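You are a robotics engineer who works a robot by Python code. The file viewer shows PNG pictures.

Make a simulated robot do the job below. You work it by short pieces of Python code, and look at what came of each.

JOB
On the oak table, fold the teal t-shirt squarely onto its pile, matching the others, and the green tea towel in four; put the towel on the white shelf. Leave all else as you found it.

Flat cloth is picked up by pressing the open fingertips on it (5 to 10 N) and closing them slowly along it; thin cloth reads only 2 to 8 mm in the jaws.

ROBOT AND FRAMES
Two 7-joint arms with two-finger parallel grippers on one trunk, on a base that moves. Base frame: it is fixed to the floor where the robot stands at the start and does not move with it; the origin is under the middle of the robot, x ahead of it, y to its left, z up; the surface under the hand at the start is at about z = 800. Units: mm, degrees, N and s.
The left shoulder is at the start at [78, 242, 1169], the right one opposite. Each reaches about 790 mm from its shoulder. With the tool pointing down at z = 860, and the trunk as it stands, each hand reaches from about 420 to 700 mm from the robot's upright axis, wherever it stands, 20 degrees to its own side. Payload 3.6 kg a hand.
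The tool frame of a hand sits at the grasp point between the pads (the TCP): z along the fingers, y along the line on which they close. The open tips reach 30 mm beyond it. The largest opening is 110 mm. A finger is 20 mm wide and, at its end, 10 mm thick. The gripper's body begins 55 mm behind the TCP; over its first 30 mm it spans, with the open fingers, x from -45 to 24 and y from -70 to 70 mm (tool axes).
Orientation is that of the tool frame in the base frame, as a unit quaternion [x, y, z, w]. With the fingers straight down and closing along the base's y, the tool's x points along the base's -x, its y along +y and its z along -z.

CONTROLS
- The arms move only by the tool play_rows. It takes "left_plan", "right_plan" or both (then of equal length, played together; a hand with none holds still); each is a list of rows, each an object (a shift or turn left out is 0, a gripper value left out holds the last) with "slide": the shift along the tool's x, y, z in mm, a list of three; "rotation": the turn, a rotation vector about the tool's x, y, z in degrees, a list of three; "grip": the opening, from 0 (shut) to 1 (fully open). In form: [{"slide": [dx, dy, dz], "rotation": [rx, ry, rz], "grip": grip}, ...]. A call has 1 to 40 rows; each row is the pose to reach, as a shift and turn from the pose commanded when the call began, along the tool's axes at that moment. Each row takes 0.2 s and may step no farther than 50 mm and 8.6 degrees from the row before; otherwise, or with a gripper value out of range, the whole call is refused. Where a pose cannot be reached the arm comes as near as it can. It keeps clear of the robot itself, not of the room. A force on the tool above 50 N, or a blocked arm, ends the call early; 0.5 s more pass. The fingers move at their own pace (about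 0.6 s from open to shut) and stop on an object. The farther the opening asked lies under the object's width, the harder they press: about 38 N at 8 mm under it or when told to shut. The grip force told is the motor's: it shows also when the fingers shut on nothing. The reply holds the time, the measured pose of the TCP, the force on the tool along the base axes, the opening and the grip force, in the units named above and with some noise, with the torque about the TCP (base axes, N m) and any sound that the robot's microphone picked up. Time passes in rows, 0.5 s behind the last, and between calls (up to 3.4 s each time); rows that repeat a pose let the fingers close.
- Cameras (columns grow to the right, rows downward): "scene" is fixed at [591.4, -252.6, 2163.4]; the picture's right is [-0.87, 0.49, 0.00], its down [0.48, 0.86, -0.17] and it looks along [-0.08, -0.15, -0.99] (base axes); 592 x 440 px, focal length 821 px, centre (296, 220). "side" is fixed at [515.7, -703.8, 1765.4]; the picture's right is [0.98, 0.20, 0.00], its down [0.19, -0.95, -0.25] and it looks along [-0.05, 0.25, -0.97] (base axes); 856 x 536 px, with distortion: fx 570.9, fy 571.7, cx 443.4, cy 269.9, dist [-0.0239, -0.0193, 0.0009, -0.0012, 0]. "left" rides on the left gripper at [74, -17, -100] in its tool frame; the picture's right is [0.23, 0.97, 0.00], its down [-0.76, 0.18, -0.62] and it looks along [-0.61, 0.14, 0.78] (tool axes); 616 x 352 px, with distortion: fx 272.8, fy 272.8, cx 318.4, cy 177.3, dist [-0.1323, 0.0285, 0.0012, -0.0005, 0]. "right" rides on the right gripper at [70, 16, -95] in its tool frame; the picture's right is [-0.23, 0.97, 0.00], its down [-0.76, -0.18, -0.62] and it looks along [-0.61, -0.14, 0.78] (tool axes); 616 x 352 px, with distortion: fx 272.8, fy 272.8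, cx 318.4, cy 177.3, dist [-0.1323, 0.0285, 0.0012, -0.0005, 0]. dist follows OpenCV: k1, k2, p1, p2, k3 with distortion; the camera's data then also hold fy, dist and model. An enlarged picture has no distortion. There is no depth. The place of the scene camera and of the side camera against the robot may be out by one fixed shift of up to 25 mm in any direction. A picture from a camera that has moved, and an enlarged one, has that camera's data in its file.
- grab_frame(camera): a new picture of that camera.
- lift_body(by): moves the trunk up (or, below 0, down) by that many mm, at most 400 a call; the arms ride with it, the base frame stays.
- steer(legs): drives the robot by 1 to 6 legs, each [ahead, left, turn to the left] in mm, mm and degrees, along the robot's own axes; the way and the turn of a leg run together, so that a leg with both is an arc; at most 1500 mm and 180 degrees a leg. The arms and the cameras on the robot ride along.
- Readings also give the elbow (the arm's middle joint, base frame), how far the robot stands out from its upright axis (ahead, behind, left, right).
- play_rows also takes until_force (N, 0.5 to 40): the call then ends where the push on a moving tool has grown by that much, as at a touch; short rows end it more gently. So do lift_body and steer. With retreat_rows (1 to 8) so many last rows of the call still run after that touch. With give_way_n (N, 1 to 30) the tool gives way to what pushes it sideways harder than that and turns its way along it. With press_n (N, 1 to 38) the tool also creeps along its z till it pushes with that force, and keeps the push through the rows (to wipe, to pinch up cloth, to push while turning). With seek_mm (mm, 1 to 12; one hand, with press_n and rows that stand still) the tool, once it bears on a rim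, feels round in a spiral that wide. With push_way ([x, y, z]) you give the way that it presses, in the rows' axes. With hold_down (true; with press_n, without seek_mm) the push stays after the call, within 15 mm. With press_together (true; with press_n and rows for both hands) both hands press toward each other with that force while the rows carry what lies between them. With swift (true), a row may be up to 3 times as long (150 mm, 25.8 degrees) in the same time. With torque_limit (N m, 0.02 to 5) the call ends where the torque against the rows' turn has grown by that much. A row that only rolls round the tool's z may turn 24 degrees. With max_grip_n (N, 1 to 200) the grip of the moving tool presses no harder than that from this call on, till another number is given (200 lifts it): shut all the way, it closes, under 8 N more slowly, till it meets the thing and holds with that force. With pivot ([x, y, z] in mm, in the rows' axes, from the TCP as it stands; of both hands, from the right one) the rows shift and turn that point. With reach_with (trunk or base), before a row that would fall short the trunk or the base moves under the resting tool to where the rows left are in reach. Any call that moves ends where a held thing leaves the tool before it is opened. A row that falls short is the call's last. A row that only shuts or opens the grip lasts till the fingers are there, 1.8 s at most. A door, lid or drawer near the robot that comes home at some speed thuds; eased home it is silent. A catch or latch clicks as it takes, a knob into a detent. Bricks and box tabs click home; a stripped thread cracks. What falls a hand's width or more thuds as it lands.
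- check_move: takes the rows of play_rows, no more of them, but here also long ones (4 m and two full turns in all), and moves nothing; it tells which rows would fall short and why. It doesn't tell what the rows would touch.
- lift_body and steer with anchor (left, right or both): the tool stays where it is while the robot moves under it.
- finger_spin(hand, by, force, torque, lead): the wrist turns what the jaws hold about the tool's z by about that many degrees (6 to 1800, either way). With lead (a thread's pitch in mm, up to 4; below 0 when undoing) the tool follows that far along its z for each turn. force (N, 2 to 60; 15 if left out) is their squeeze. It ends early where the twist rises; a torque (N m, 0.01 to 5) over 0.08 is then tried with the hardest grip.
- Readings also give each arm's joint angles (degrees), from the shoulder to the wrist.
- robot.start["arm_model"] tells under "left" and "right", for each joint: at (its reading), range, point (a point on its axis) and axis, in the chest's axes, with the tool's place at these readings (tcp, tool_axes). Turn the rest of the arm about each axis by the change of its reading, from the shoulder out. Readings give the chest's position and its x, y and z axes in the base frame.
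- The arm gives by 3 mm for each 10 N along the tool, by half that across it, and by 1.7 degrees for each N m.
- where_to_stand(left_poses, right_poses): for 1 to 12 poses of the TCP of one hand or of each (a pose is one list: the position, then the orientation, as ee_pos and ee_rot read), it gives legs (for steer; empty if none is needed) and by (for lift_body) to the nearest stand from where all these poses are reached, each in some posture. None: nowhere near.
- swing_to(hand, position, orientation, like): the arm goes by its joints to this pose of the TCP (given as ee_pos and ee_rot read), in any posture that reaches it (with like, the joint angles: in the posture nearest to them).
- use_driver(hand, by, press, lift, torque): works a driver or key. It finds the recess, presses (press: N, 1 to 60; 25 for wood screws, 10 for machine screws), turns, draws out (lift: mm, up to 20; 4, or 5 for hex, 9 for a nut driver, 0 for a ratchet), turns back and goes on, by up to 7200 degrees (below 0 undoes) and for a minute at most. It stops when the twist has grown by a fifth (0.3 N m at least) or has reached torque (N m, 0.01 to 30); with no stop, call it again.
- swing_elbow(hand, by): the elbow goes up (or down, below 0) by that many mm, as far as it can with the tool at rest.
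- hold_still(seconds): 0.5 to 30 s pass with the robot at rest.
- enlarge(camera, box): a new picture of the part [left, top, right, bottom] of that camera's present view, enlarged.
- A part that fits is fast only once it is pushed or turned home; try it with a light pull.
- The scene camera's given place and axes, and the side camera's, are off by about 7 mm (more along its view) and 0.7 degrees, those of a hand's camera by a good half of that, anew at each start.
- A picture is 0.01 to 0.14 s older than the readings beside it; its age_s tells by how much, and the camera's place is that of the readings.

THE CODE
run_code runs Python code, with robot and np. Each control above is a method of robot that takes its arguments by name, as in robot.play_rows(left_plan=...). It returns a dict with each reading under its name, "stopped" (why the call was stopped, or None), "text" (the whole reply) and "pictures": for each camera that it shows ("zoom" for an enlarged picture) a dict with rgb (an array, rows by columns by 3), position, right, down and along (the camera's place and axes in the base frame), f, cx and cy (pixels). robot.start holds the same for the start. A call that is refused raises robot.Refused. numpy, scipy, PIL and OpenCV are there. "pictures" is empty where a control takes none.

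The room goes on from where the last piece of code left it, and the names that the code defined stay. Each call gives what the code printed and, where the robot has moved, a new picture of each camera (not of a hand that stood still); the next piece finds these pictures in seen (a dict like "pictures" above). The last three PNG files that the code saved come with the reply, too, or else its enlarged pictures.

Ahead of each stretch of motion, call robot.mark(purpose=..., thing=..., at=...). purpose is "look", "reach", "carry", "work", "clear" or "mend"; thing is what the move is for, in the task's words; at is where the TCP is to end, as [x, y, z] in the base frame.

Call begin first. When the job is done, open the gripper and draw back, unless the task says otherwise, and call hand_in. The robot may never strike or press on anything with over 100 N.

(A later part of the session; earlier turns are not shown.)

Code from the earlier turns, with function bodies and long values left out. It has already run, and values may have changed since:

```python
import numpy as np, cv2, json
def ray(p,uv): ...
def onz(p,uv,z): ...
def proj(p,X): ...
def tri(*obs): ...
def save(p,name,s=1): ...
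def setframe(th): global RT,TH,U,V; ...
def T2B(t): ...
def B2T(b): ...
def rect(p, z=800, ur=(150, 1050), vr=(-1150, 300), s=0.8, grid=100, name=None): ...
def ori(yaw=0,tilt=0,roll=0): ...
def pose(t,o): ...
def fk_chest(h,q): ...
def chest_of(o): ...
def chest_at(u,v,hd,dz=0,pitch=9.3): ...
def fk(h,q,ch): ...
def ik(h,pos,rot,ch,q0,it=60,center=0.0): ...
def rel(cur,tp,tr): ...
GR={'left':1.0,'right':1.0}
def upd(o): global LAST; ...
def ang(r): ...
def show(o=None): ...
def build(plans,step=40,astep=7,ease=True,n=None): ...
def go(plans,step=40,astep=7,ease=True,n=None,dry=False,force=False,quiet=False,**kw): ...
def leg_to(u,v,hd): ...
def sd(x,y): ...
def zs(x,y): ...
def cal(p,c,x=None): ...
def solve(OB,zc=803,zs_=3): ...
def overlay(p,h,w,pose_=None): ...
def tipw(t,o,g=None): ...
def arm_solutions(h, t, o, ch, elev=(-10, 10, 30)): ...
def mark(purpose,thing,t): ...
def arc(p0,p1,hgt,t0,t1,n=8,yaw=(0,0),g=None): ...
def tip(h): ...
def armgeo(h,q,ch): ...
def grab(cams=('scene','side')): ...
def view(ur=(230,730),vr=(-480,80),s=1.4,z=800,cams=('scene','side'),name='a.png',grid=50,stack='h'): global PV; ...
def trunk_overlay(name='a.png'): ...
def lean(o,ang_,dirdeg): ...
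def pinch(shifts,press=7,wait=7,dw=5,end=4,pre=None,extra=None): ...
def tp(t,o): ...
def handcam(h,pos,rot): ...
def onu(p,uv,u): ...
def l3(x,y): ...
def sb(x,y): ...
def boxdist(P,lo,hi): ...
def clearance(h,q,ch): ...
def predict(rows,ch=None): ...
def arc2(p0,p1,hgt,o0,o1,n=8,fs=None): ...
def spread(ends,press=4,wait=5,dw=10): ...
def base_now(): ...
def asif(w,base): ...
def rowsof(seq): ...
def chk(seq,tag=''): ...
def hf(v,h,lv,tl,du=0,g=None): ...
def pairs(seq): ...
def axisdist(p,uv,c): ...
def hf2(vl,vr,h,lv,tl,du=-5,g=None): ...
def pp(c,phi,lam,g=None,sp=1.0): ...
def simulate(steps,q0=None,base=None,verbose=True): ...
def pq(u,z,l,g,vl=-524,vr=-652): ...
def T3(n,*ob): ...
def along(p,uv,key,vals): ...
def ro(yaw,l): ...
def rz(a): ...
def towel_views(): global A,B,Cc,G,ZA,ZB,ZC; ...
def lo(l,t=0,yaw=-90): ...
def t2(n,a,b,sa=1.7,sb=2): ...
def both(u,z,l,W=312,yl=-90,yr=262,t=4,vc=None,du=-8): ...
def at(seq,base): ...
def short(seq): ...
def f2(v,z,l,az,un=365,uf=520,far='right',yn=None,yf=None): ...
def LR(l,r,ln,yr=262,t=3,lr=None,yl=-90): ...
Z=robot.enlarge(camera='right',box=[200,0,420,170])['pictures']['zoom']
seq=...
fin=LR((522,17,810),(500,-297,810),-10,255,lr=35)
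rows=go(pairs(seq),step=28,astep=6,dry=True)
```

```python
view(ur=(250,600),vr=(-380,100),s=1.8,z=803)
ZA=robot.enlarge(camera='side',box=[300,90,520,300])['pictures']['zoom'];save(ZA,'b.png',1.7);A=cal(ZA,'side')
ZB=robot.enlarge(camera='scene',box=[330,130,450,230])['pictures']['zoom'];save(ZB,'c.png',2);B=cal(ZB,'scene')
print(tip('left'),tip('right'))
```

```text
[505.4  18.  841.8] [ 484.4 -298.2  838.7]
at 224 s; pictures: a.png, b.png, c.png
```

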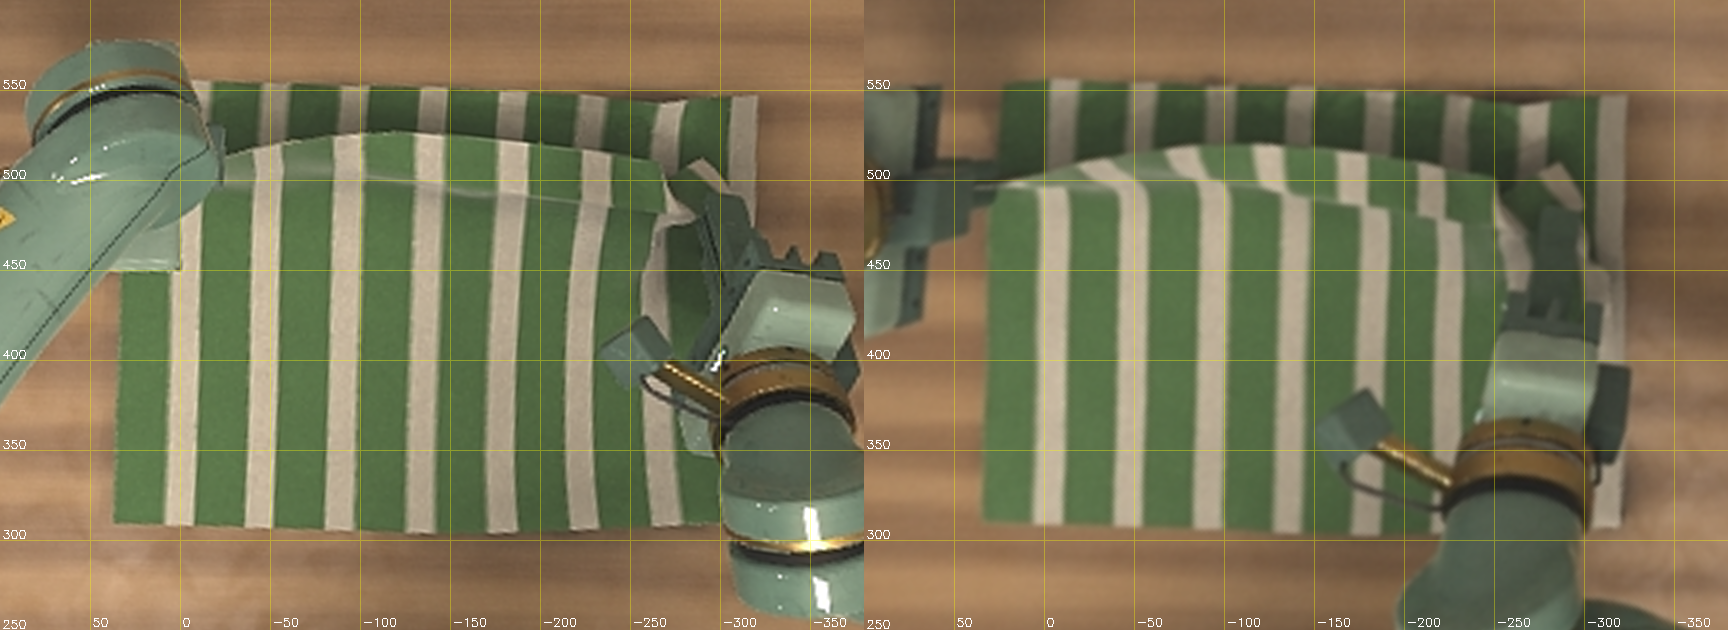

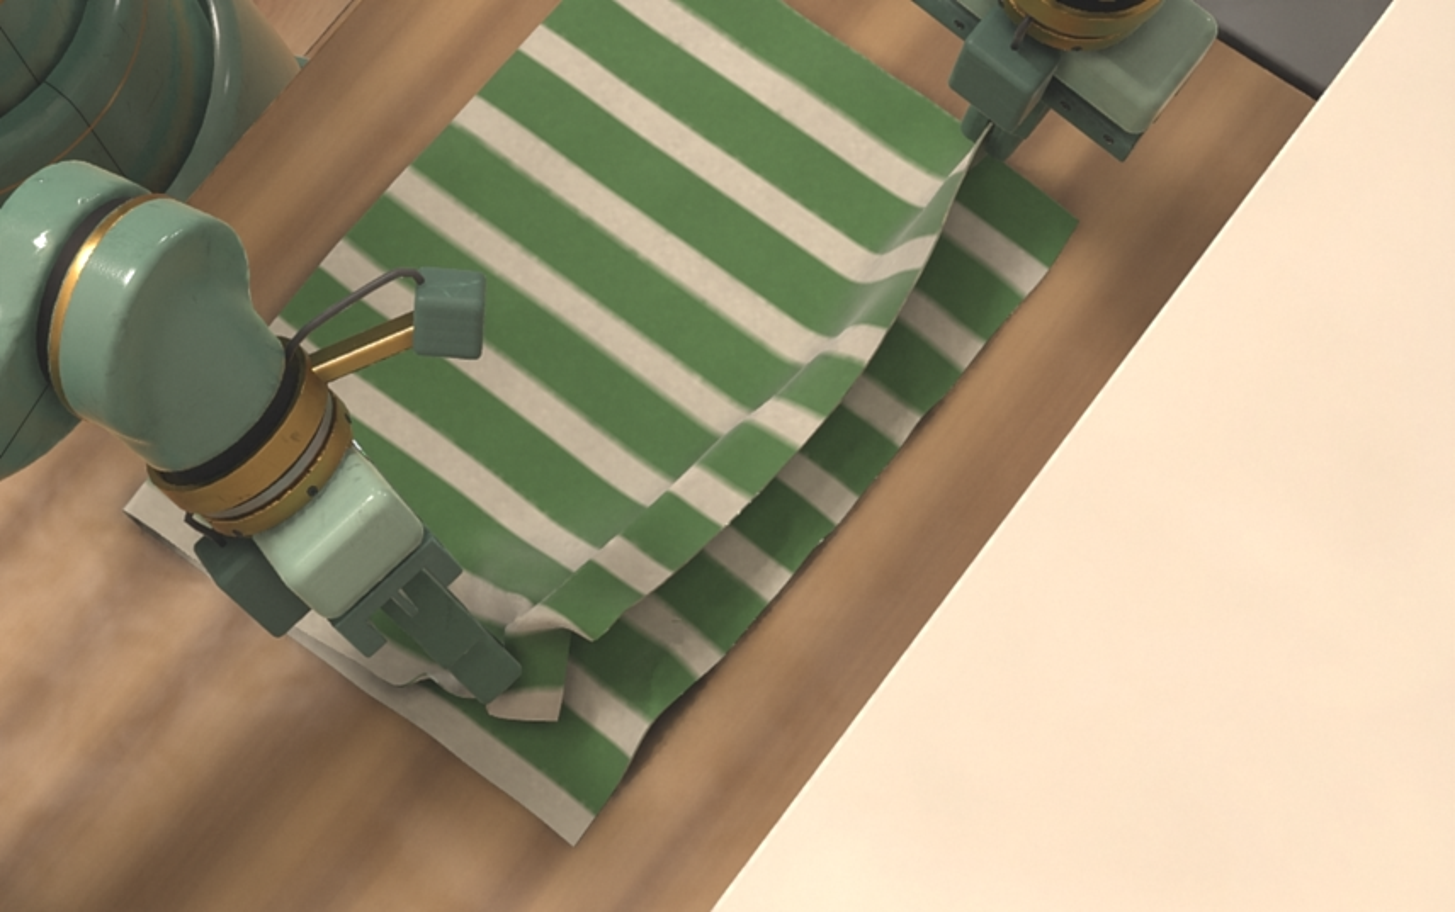

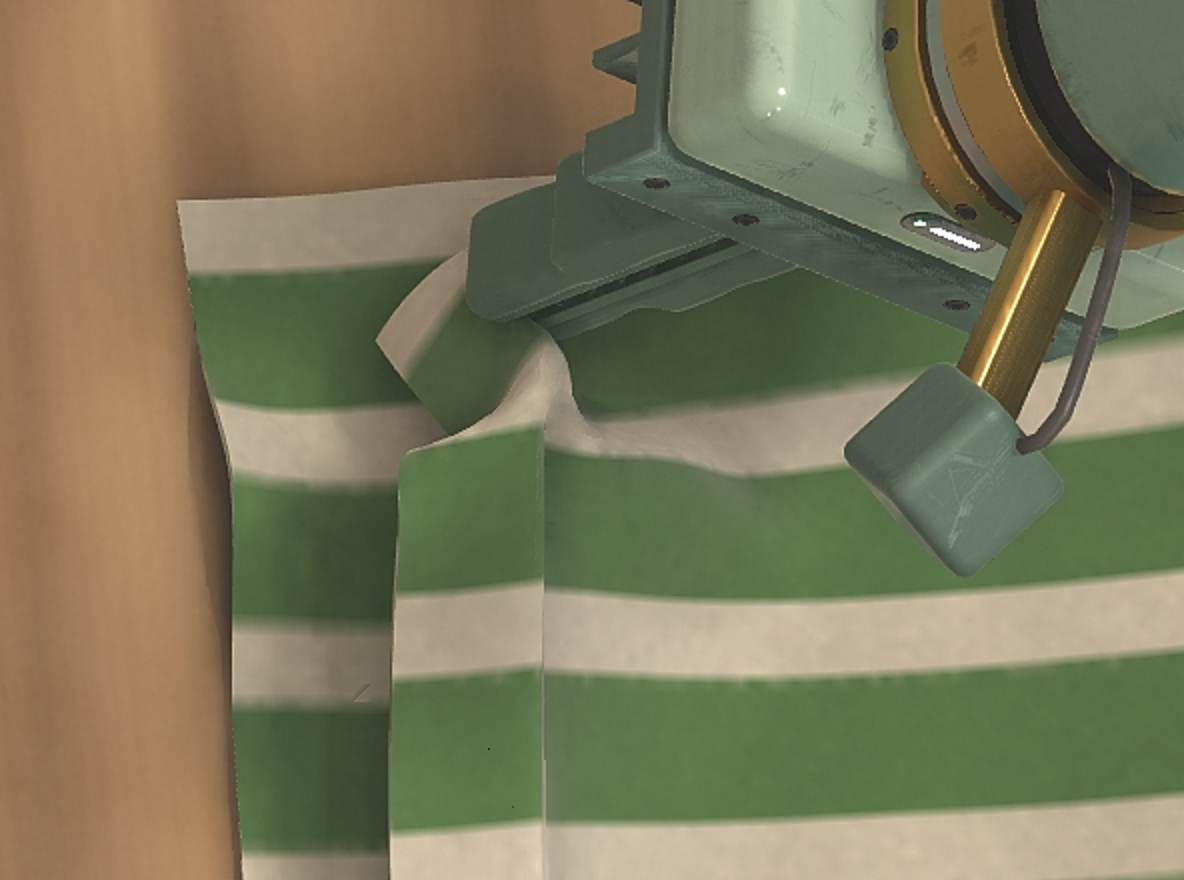

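```python
a=t2('w6 edge L',(673,572),(392,682));b=t2('w6 ridge L',(620,535),(544,668));c=t2('w6 edge R',(646,595),(397,597));d=t2('w6 ridge R',(596,560),(543,580))
t2('w5 edge R',(727,526),(389,833));t2('w5 ridge R',(672,490),(546,822))
t2('cornerA',(557,721),(376,342));t2('bottom corner',(576,845),(178,201));t2('tipR',(520,672),(470,303));t2('w7edge',(594,640),(402,455))
t2('w6 bottom',(765,603),(233,622))
Z=robot.enlarge(camera='left',box=[250,40,430,170])['pictures']['zoom'];save(Z,'a.png',2);Cl=cal(Z,'left')
```

```text
w6 edge L [ 520.  -215.9  838.1] [0.1, 0.1]
w6 ridge L [ 491.9 -215.7  835.8] [0.9, 0.9]
w6 edge R [ 518.  -230.9  842.1] [0.5, 0.5]
w6 ridge R [ 491.4 -231.   840.7] [1.6, 1.6]
w5 edge R [ 524.5 -187.5  836.7] [1.0, 1.0]
w5 ridge R [ 495.2 -187.1  831.5] [1.6, 1.6]
cornerA [ 512.2 -287.3  808. ] [0.3, 0.3]
bottom corner [ 546.3 -322.   794.1] [0.8, 0.8]
tipR [ 497.6 -285.3  842. ] [0.2, 0.2]
w7edge [ 513.4 -257.7  842.6] [0.1, 0.1]
w6 bottom [ 560.  -218.6  884.5] [8.6, 8.6]
at 224 s; pictures: a.png
```

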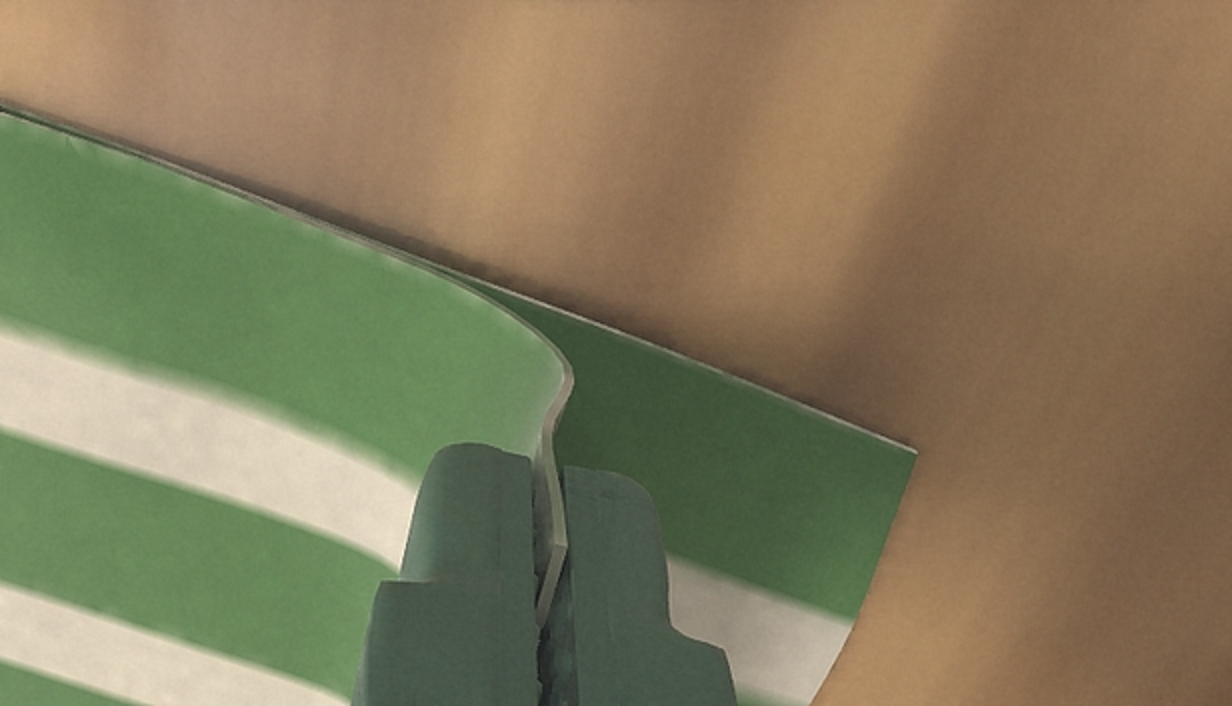

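```python
seq=[LR((519,16,832),(507,-303,842),-10,246,lr=40),LR((527,15,812),(503,-304,815),-10,242,lr=40)]
rows=go(pairs(seq),step=12,astep=5,dry=True);predict(rows)
mark('work','green tea towel, first fold',seq[-1][1][0])
o=go(pairs(seq),step=12,astep=5)
view(ur=(250,600),vr=(-380,100),s=1.8,z=803)
ZA=robot.enlarge(camera='side',box=[300,90,520,300])['pictures']['zoom'];save(ZA,'b.png',1.7);A=cal(ZA,'side')
ZB=robot.enlarge(camera='scene',box=[330,130,450,230])['pictures']['zoom'];save(ZB,'c.png',2);B=cal(ZB,'scene')
```

```text
check: 6 rows; every row is in reach
left min clearance (mm,row) {'shelf': (77, 3), 'table': (79, 6), 'wall': (296, 6)} end elbow [ 305.5  139.6 1088.7] q [84.0, 13.0, -87.0, 42.0, 120.0, -104.0, -29.0] err 0.1
right min clearance (mm,row) {'shelf': (220, 3), 'table': (28, 6), 'wall': (254, 1)} end elbow [ 217.3 -553.3 1012.3] q [62.0, 38.0, -77.0, 106.0, 46.0, -86.0, -145.0] err 0.1
stopped: None | t 225.7 | base [ -73.9 -144.1] -0.1 chest [ -14.2 -142.7 1171.2]
  left [532.5  16.6 841.5] [-89.4   2.8 -10.2] w 1.9 gf 37.9 F [-0.1  0.1  0.6] elb [ 305.2  138.2 1089. ] q [84.0, 13.0, -86.0, 41.0, 120.0, -105.0, -28.0]
  right [ 483.5 -303.7  838.5] [-111.9  -17.7   36.5] w 1.8 gf 38.5 F [-0.1 -0.4  0.4] elb [ 217.5 -554.7 1013.1] q [62.0, 38.0, -77.0, 106.0, 46.0, -85.0, -145.0]
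   {"left joints allow a turn about the tool's z of": [140.0, -210.0], "right joints allow a turn about the tool's z of": [230.0, -70.0]}
at 226 s; pictures: scene, right, left, side, a.png, b.png, c.png
```

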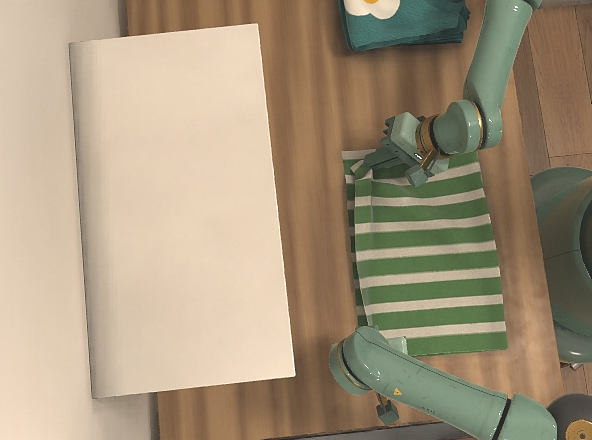

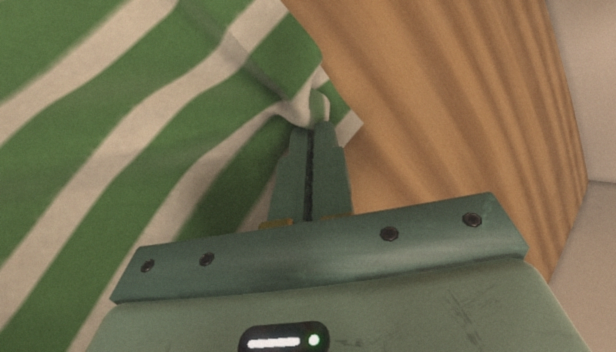

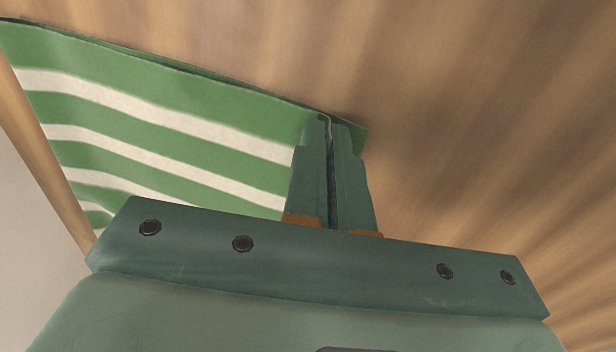

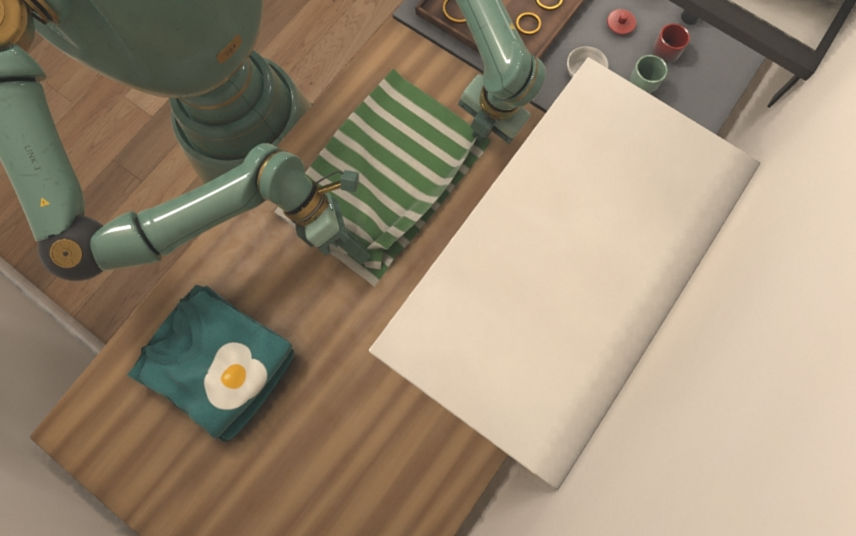

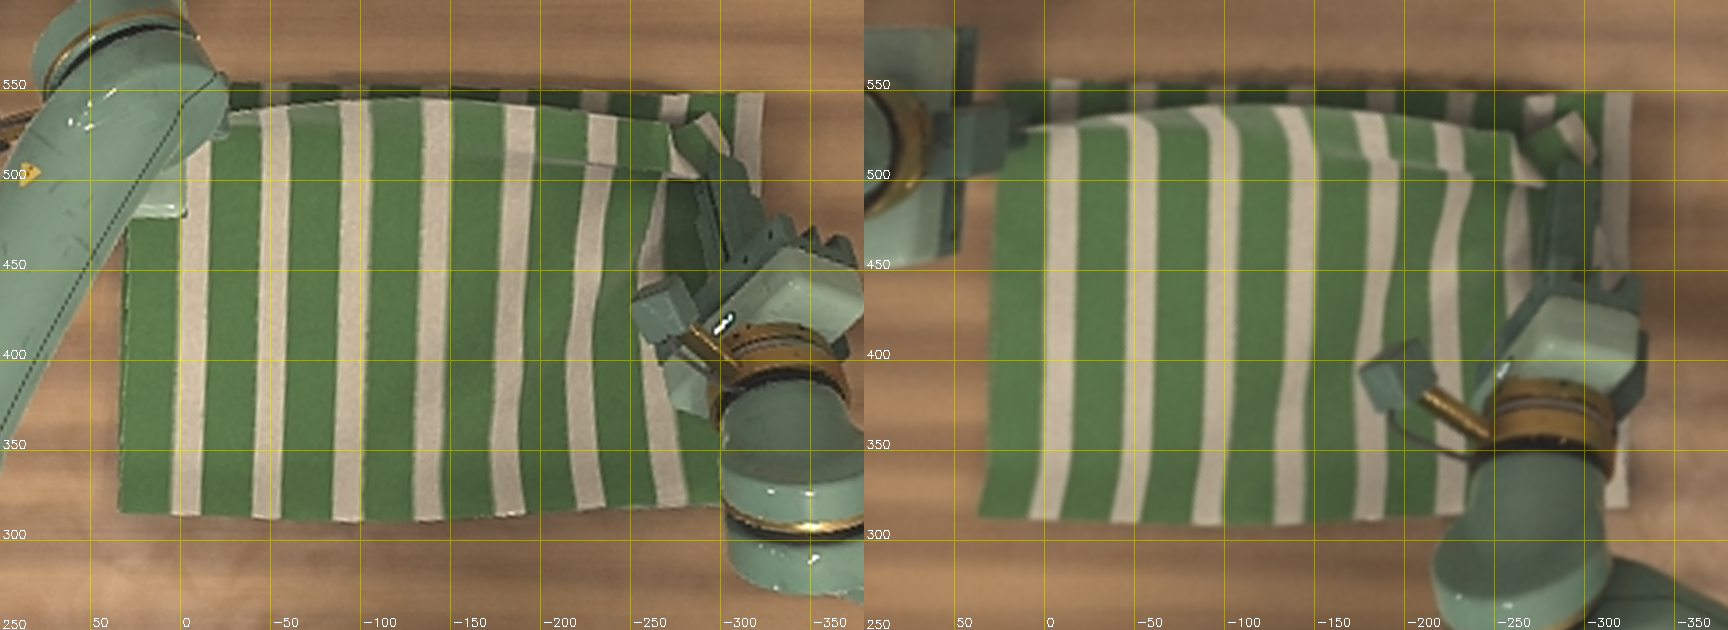

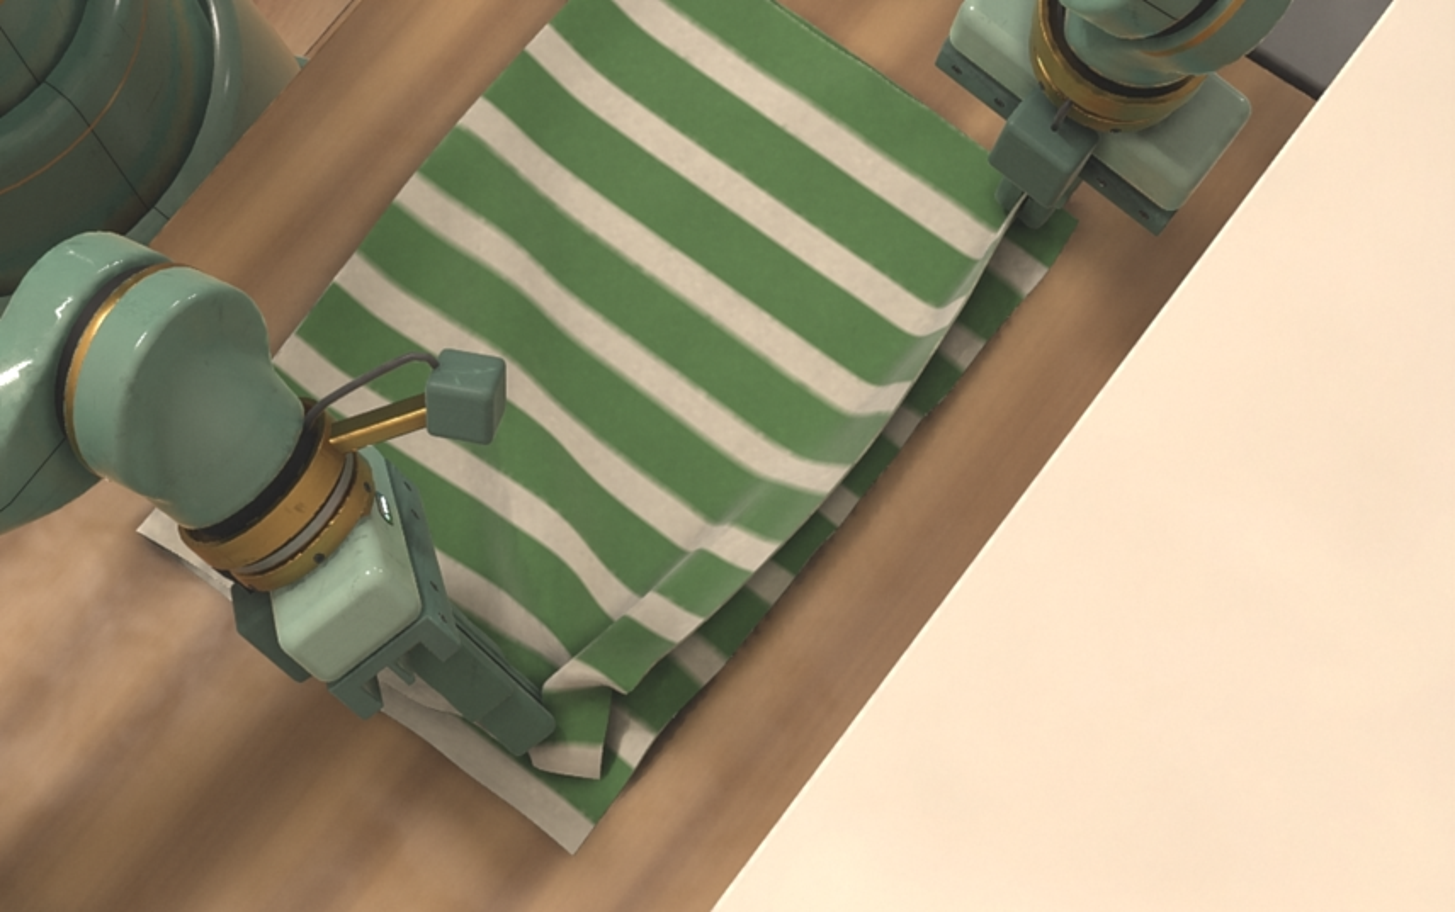

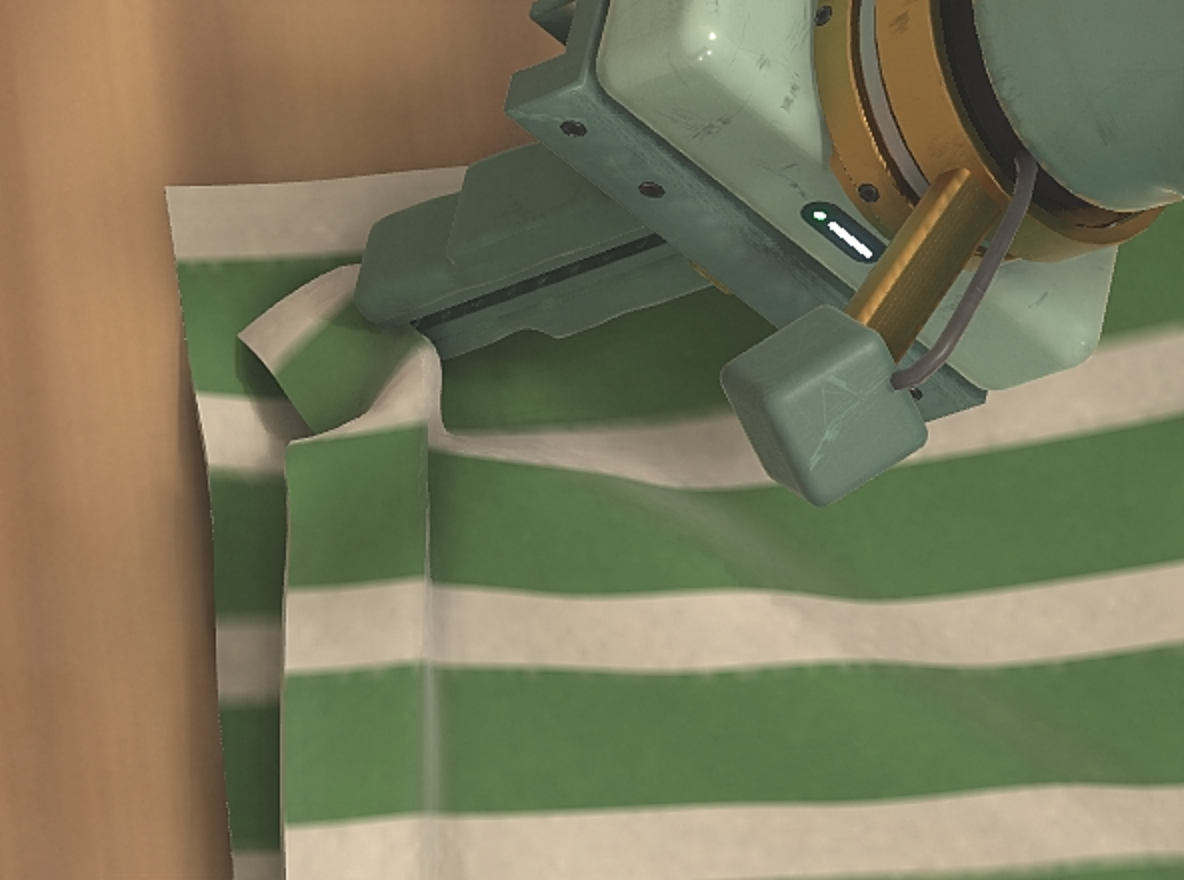

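```python
def G2(w,gl,gr): return ((w[0][0],w[0][1],gl),(w[1][0],w[1][1],gr))
seq=[G2(LR((531,15,813),(503,-304,818),-10,242,lr=40),0.14,0.12),G2(LR((535,15,815),(503,-304,821),-10,242,lr=40),0.26,0.2),G2(LR((535,15,816),(503,-304,822),-10,242,lr=40),0.3,0.2),
     G2(LR((534,16,850),(492,-306,845),-8,240,lr=38),0.3,0.2),G2(LR((490,40,915),(465,-300,915),0,220,lr=20,yl=-72,t=0),0.32,0.3)]
rows=go(pairs(seq),step=25,astep=6,dry=True);predict(rows)
mark('clear','green tea towel',seq[-1][1][0])
r1=build(pairs(seq[:3]),n=4,ease=False);o=upd(robot.play_rows(**r1));GR['left']=0.3;GR['right']=0.2
o=go(pairs(seq[3:]),step=28,astep=6)
view(ur=(250,600),vr=(-380,100),s=1.8,z=803)
ZA=robot.enlarge(camera='side',box=[300,90,520,300])['pictures']['zoom'];save(ZA,'b.png',1.7);A=cal(ZA,'side')
ZB=robot.enlarge(camera='scene',box=[330,130,450,230])['pictures']['zoom'];save(ZB,'c.png',2);B=cal(ZB,'scene')
```

```text
check: 8 rows; every row is in reach
left min clearance (mm,row) {'shelf': (60, 3), 'table': (80, 1), 'wall': (289, 2)} end elbow [ 283.5  242.3 1152.5] q [96.0, 33.0, -91.0, 83.0, 121.0, -105.0, 11.0] err 0.2
right min clearance (mm,row) {'shelf': (161, 8), 'table': (30, 1), 'wall': (249, 3)} end elbow [ 252.1 -549.  1069.1] q [75.0, 37.0, -68.0, 109.0, 93.0, -115.0, -118.0] err 0.1
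stopped: None | t 229.5 | base [ -73.9 -144.1] -0.2 chest [ -14.2 -142.6 1171.2]
  left [489.3  41.2 945. ] [-72.    0.1   0.1] w 35.9 gf 0.0 F [0.  0.2 0.1] elb [ 282.3  243.8 1150. ] q [96.0, 33.0, -90.0, 83.0, 120.0, -106.0, 12.0]
  right [ 454.3 -300.3  943.1] [-138.   -15.    13.5] w 32.9 gf 0.0 F [ 0.2 -0.7 -0.1] elb [ 252.6 -550.  1071.9] q [76.0, 37.0, -69.0, 109.0, 94.0, -115.0, -118.0]
   {"left joints allow a turn about the tool's z of": [210.0, -190.0], "right joints allow a turn about the tool's z of": [290.0, -50.0]}
at 229 s; pictures: scene, right, left, side, a.png, b.png, c.png
```

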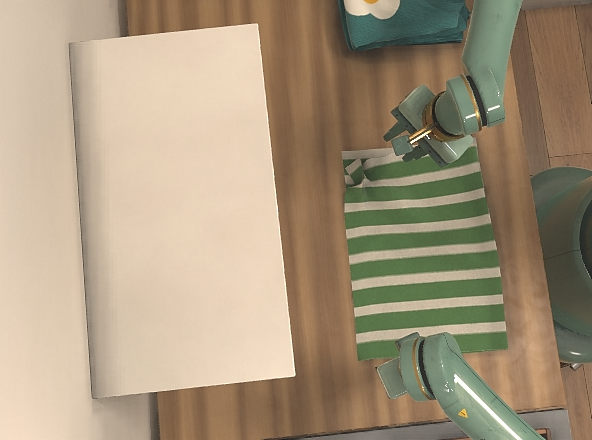

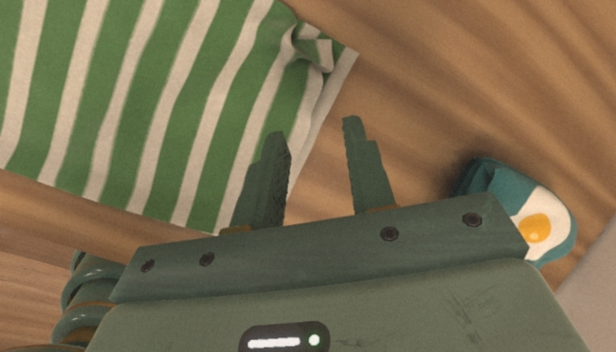

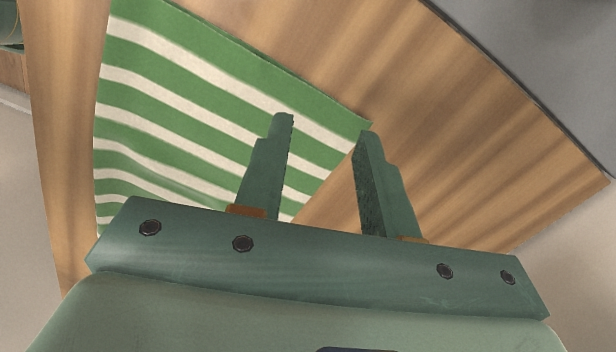

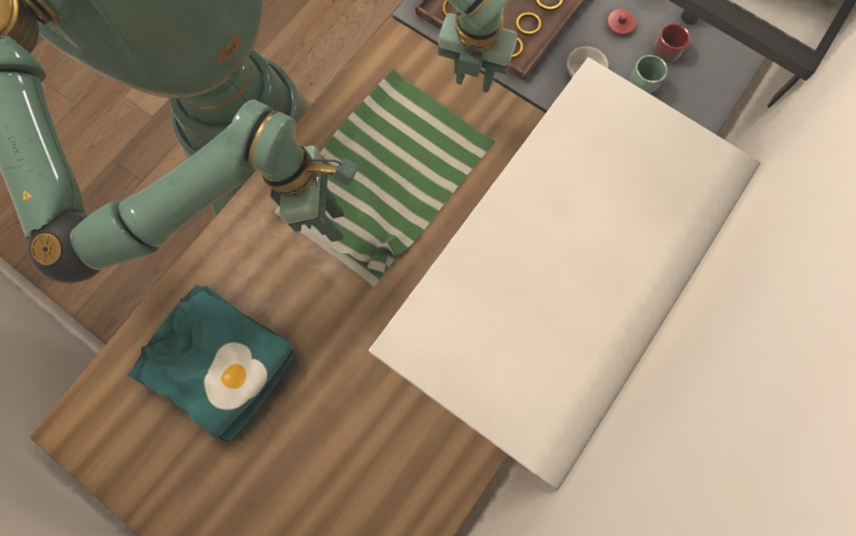

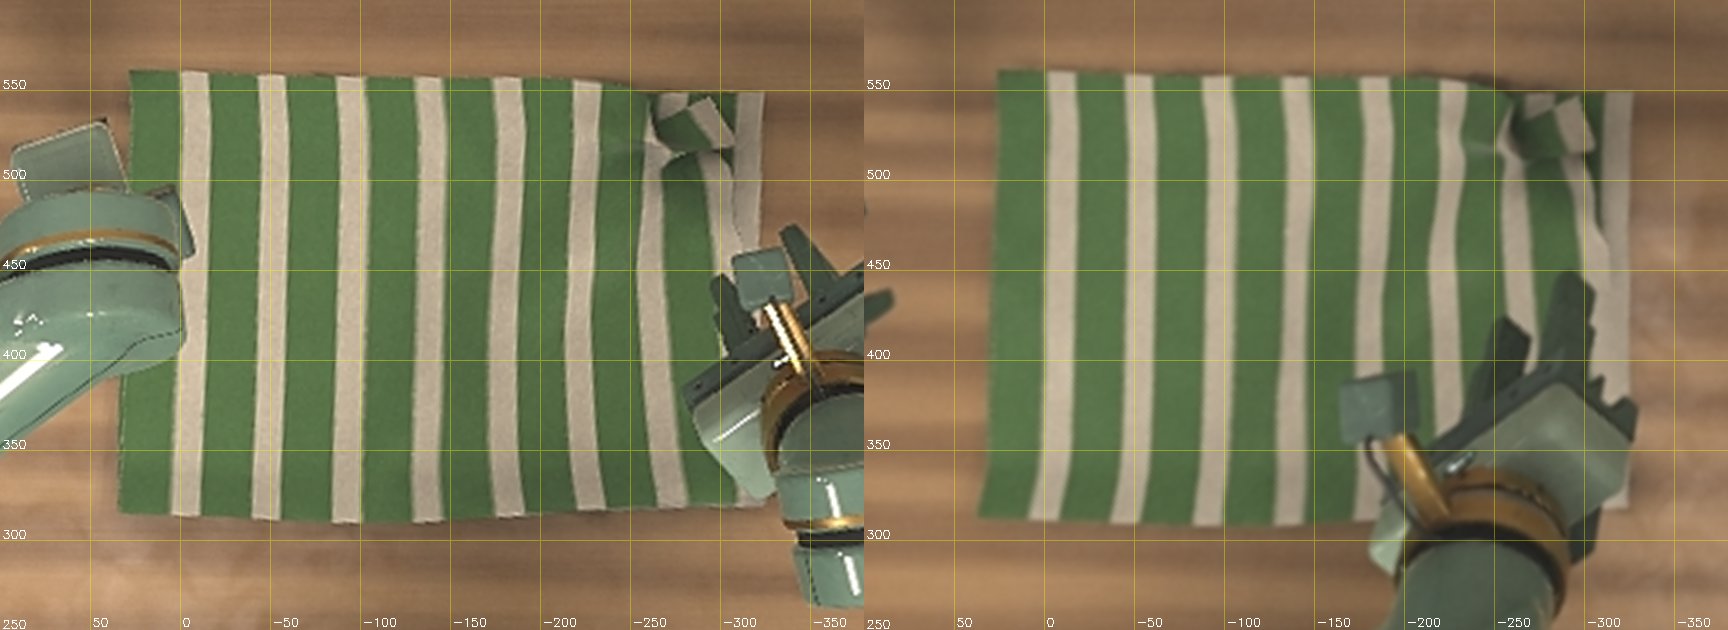

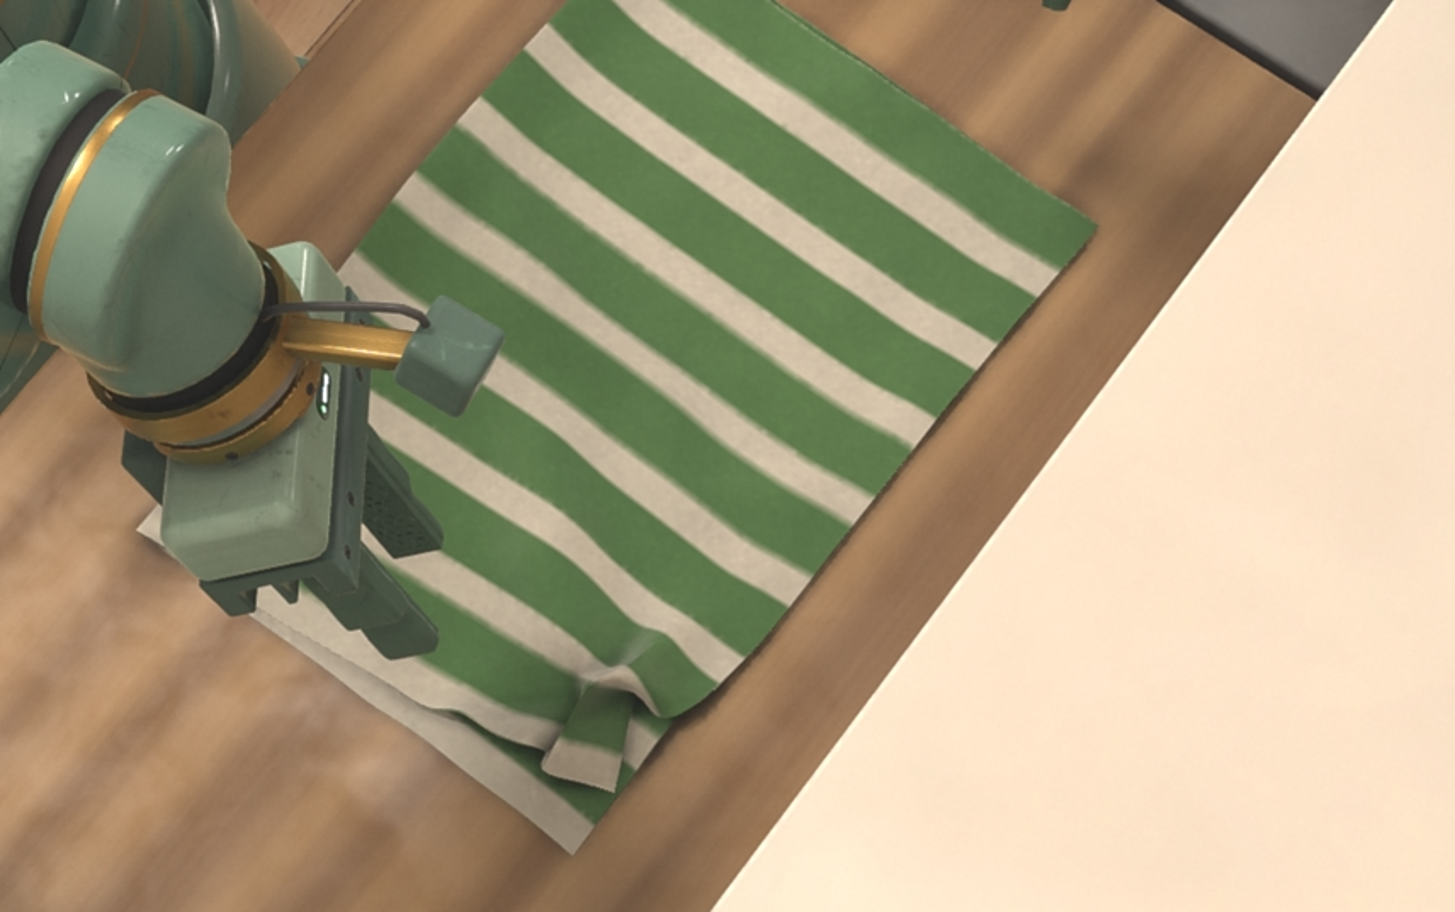

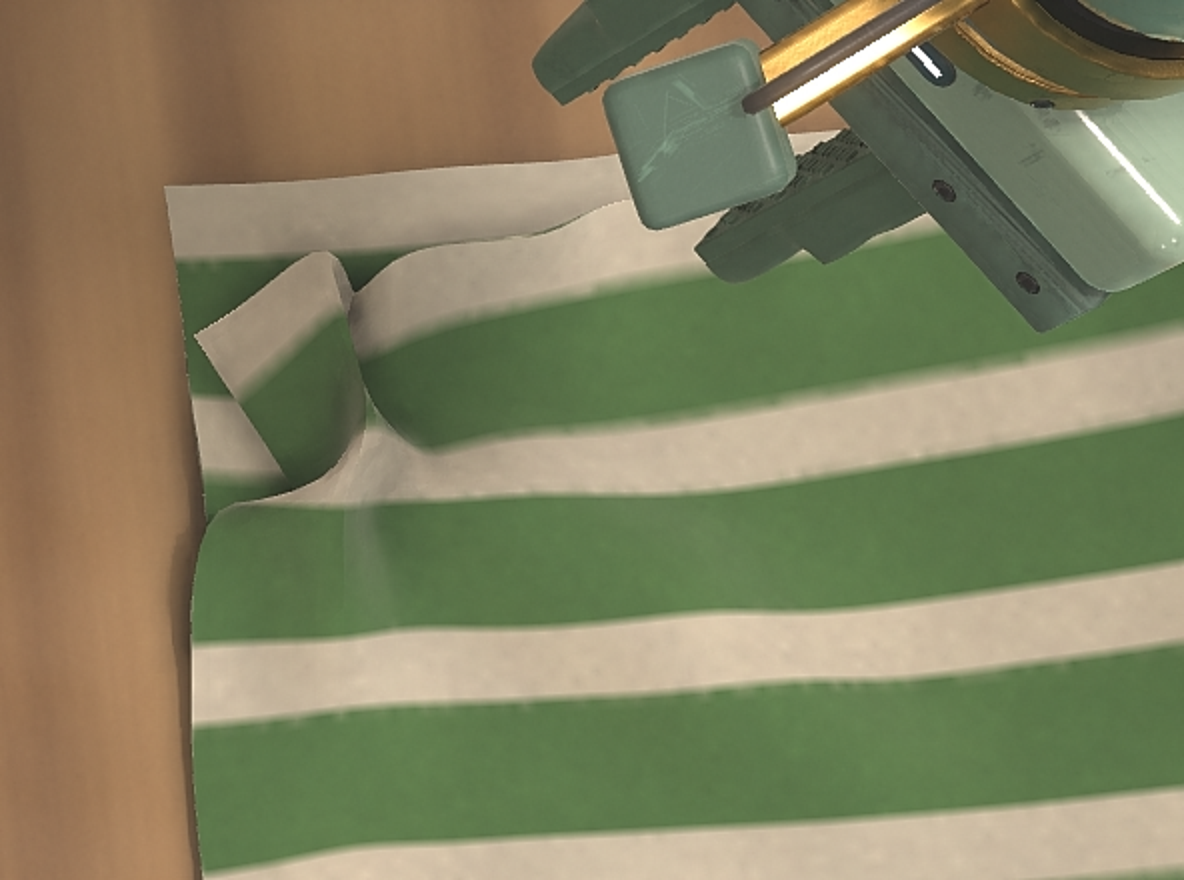

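```python
c=np.array([521,-267,0.])
seq=[tipw(c+[-8,-6,870],lean(ori(200),3,180),0.33),tipw(c+[0,0,812],ori(198),0.33)]
rows=go({'right':seq},step=25,astep=6,dry=True);predict(rows)
mark('mend','green tea towel, puckered corner',seq[-1][0])
o=go({'right':seq},step=25,astep=6)
Z=robot.enlarge(camera='right',box=[220,50,420,190])['pictures']['zoom'];save(Z,'a.png',1.6)
ZA=robot.enlarge(camera='side',box=[330,200,450,300])['pictures']['zoom'];save(ZA,'b.png',1.3);A=cal(ZA,'side')
```

```text
check: 8 rows; every row is in reach
right min clearance (mm,row) {'shelf': (105, 4), 'table': (92, 8), 'wall': (267, 1)} end elbow [ 288.9 -439.4 1048.5] q [75.0, 15.0, -70.0, 61.0, 98.0, -109.0, -121.0] err 0.2
stopped: None | t 231.4 | base [ -73.9 -144.1] -0.2 chest [ -14.  -142.4 1171.2]
  left [489.7  41.4 944.8] [-72.    0.1  -0.1] w 35.9 gf 0.0 F [-0.1 -0.   0. ] elb [ 282.3  243.8 1150. ] q [96.0, 33.0, -90.0, 83.0, 120.0, -106.0, 12.0]
  right [ 521.1 -267.1  841.7] [-162.1    0.1   -0.3] w 35.9 gf 0.0 F [-0.   0.3 -0.2] elb [ 288.7 -439.6 1048.1] q [75.0, 15.0, -70.0, 61.0, 98.0, -109.0, -121.0]
   {"right joints allow a turn about the tool's z of": [300.0, -50.0]}
at 231 s; pictures: scene, right, side, a.png, b.png
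```

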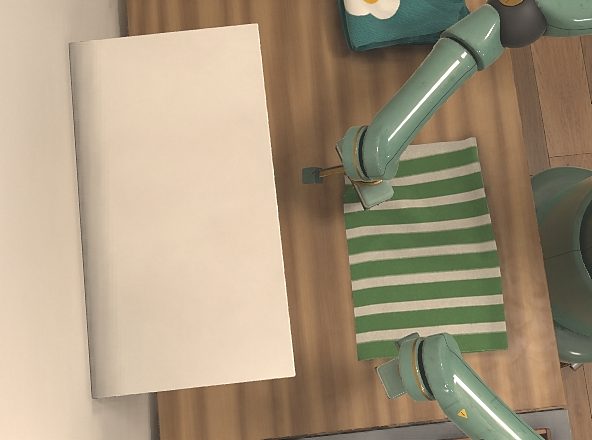

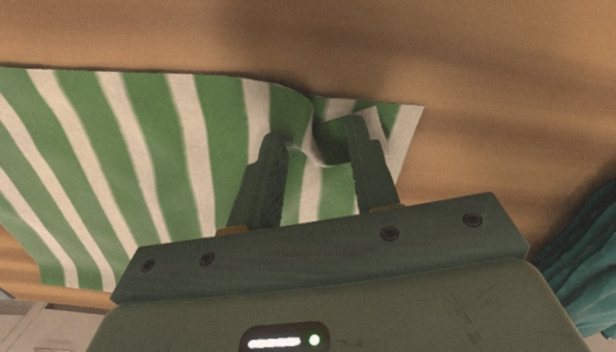

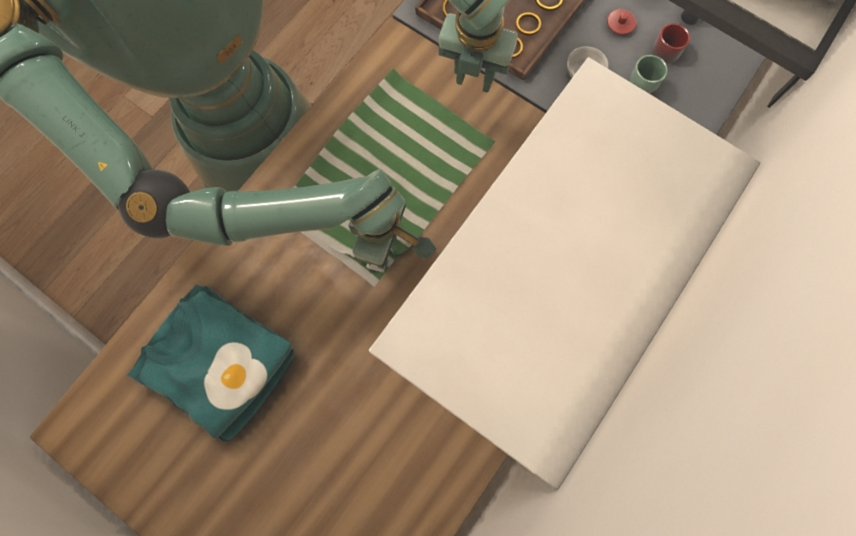

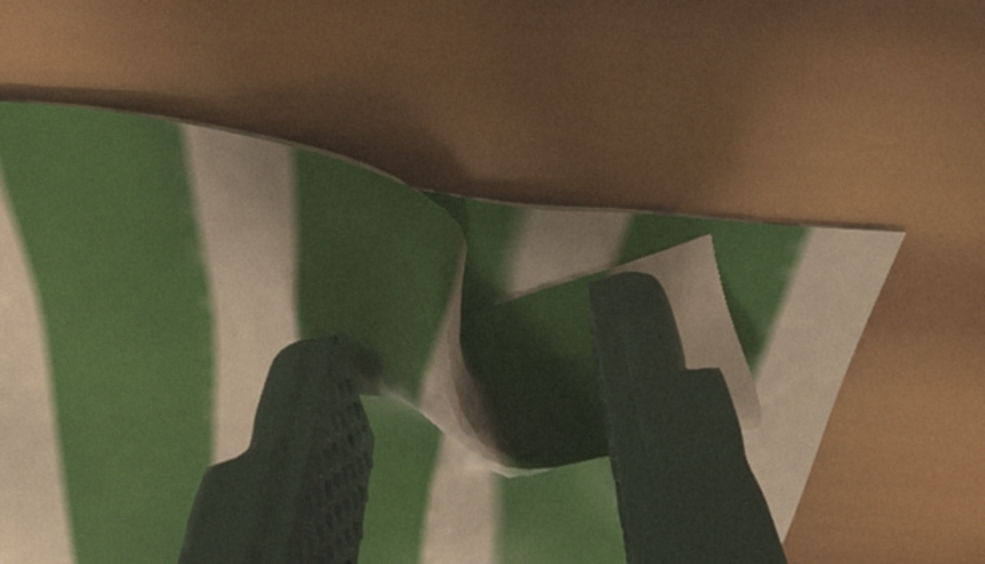

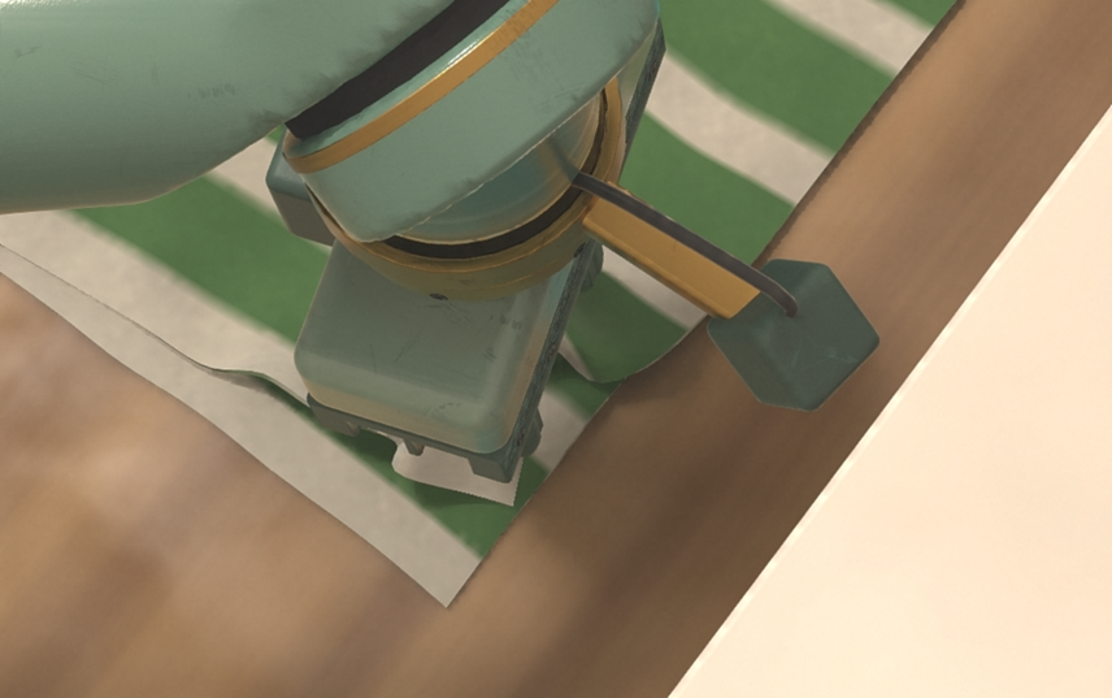

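```python
mark('mend','green tea towel, puckered corner',[525,-280,833])
o=spread({'right':(65,-72)},press=5,wait=6,dw=8)
Z=robot.enlarge(camera='right',box=[200,50,440,200])['pictures']['zoom'];save(Z,'a.png',1.6)
ZA=robot.enlarge(camera='side',box=[330,200,450,300])['pictures']['zoom'];save(ZA,'b.png',1.3);A=cal(ZA,'side')
```

```text
stopped: None | t 233.9 | base [ -73.8 -144.1] -0.1 chest [ -14.4 -142.2 1171.2]
  left [489.3  41.5 944.8] [-72.    0.1  -0.1] w 35.9 gf 0.0 F [ 0.1 -0.1  0.1] elb [ 282.3  243.8 1150. ] q [96.0, 33.0, -90.0, 83.0, 120.0, -106.0, 12.0]
  right [ 525.5 -279.6  829.6] [-161.8   -0.1   -0.3] w 64.6 gf 0.0 F [-0.2  1.8  4.3] elb [ 285.9 -443.  1044.1] q [74.0, 16.0, -69.0, 59.0, 96.0, -106.0, -125.0]
   {"right joints allow a turn about the tool's z of": [300.0, -40.0]}
at 234 s; pictures: scene, right, side, a.png, b.png
```

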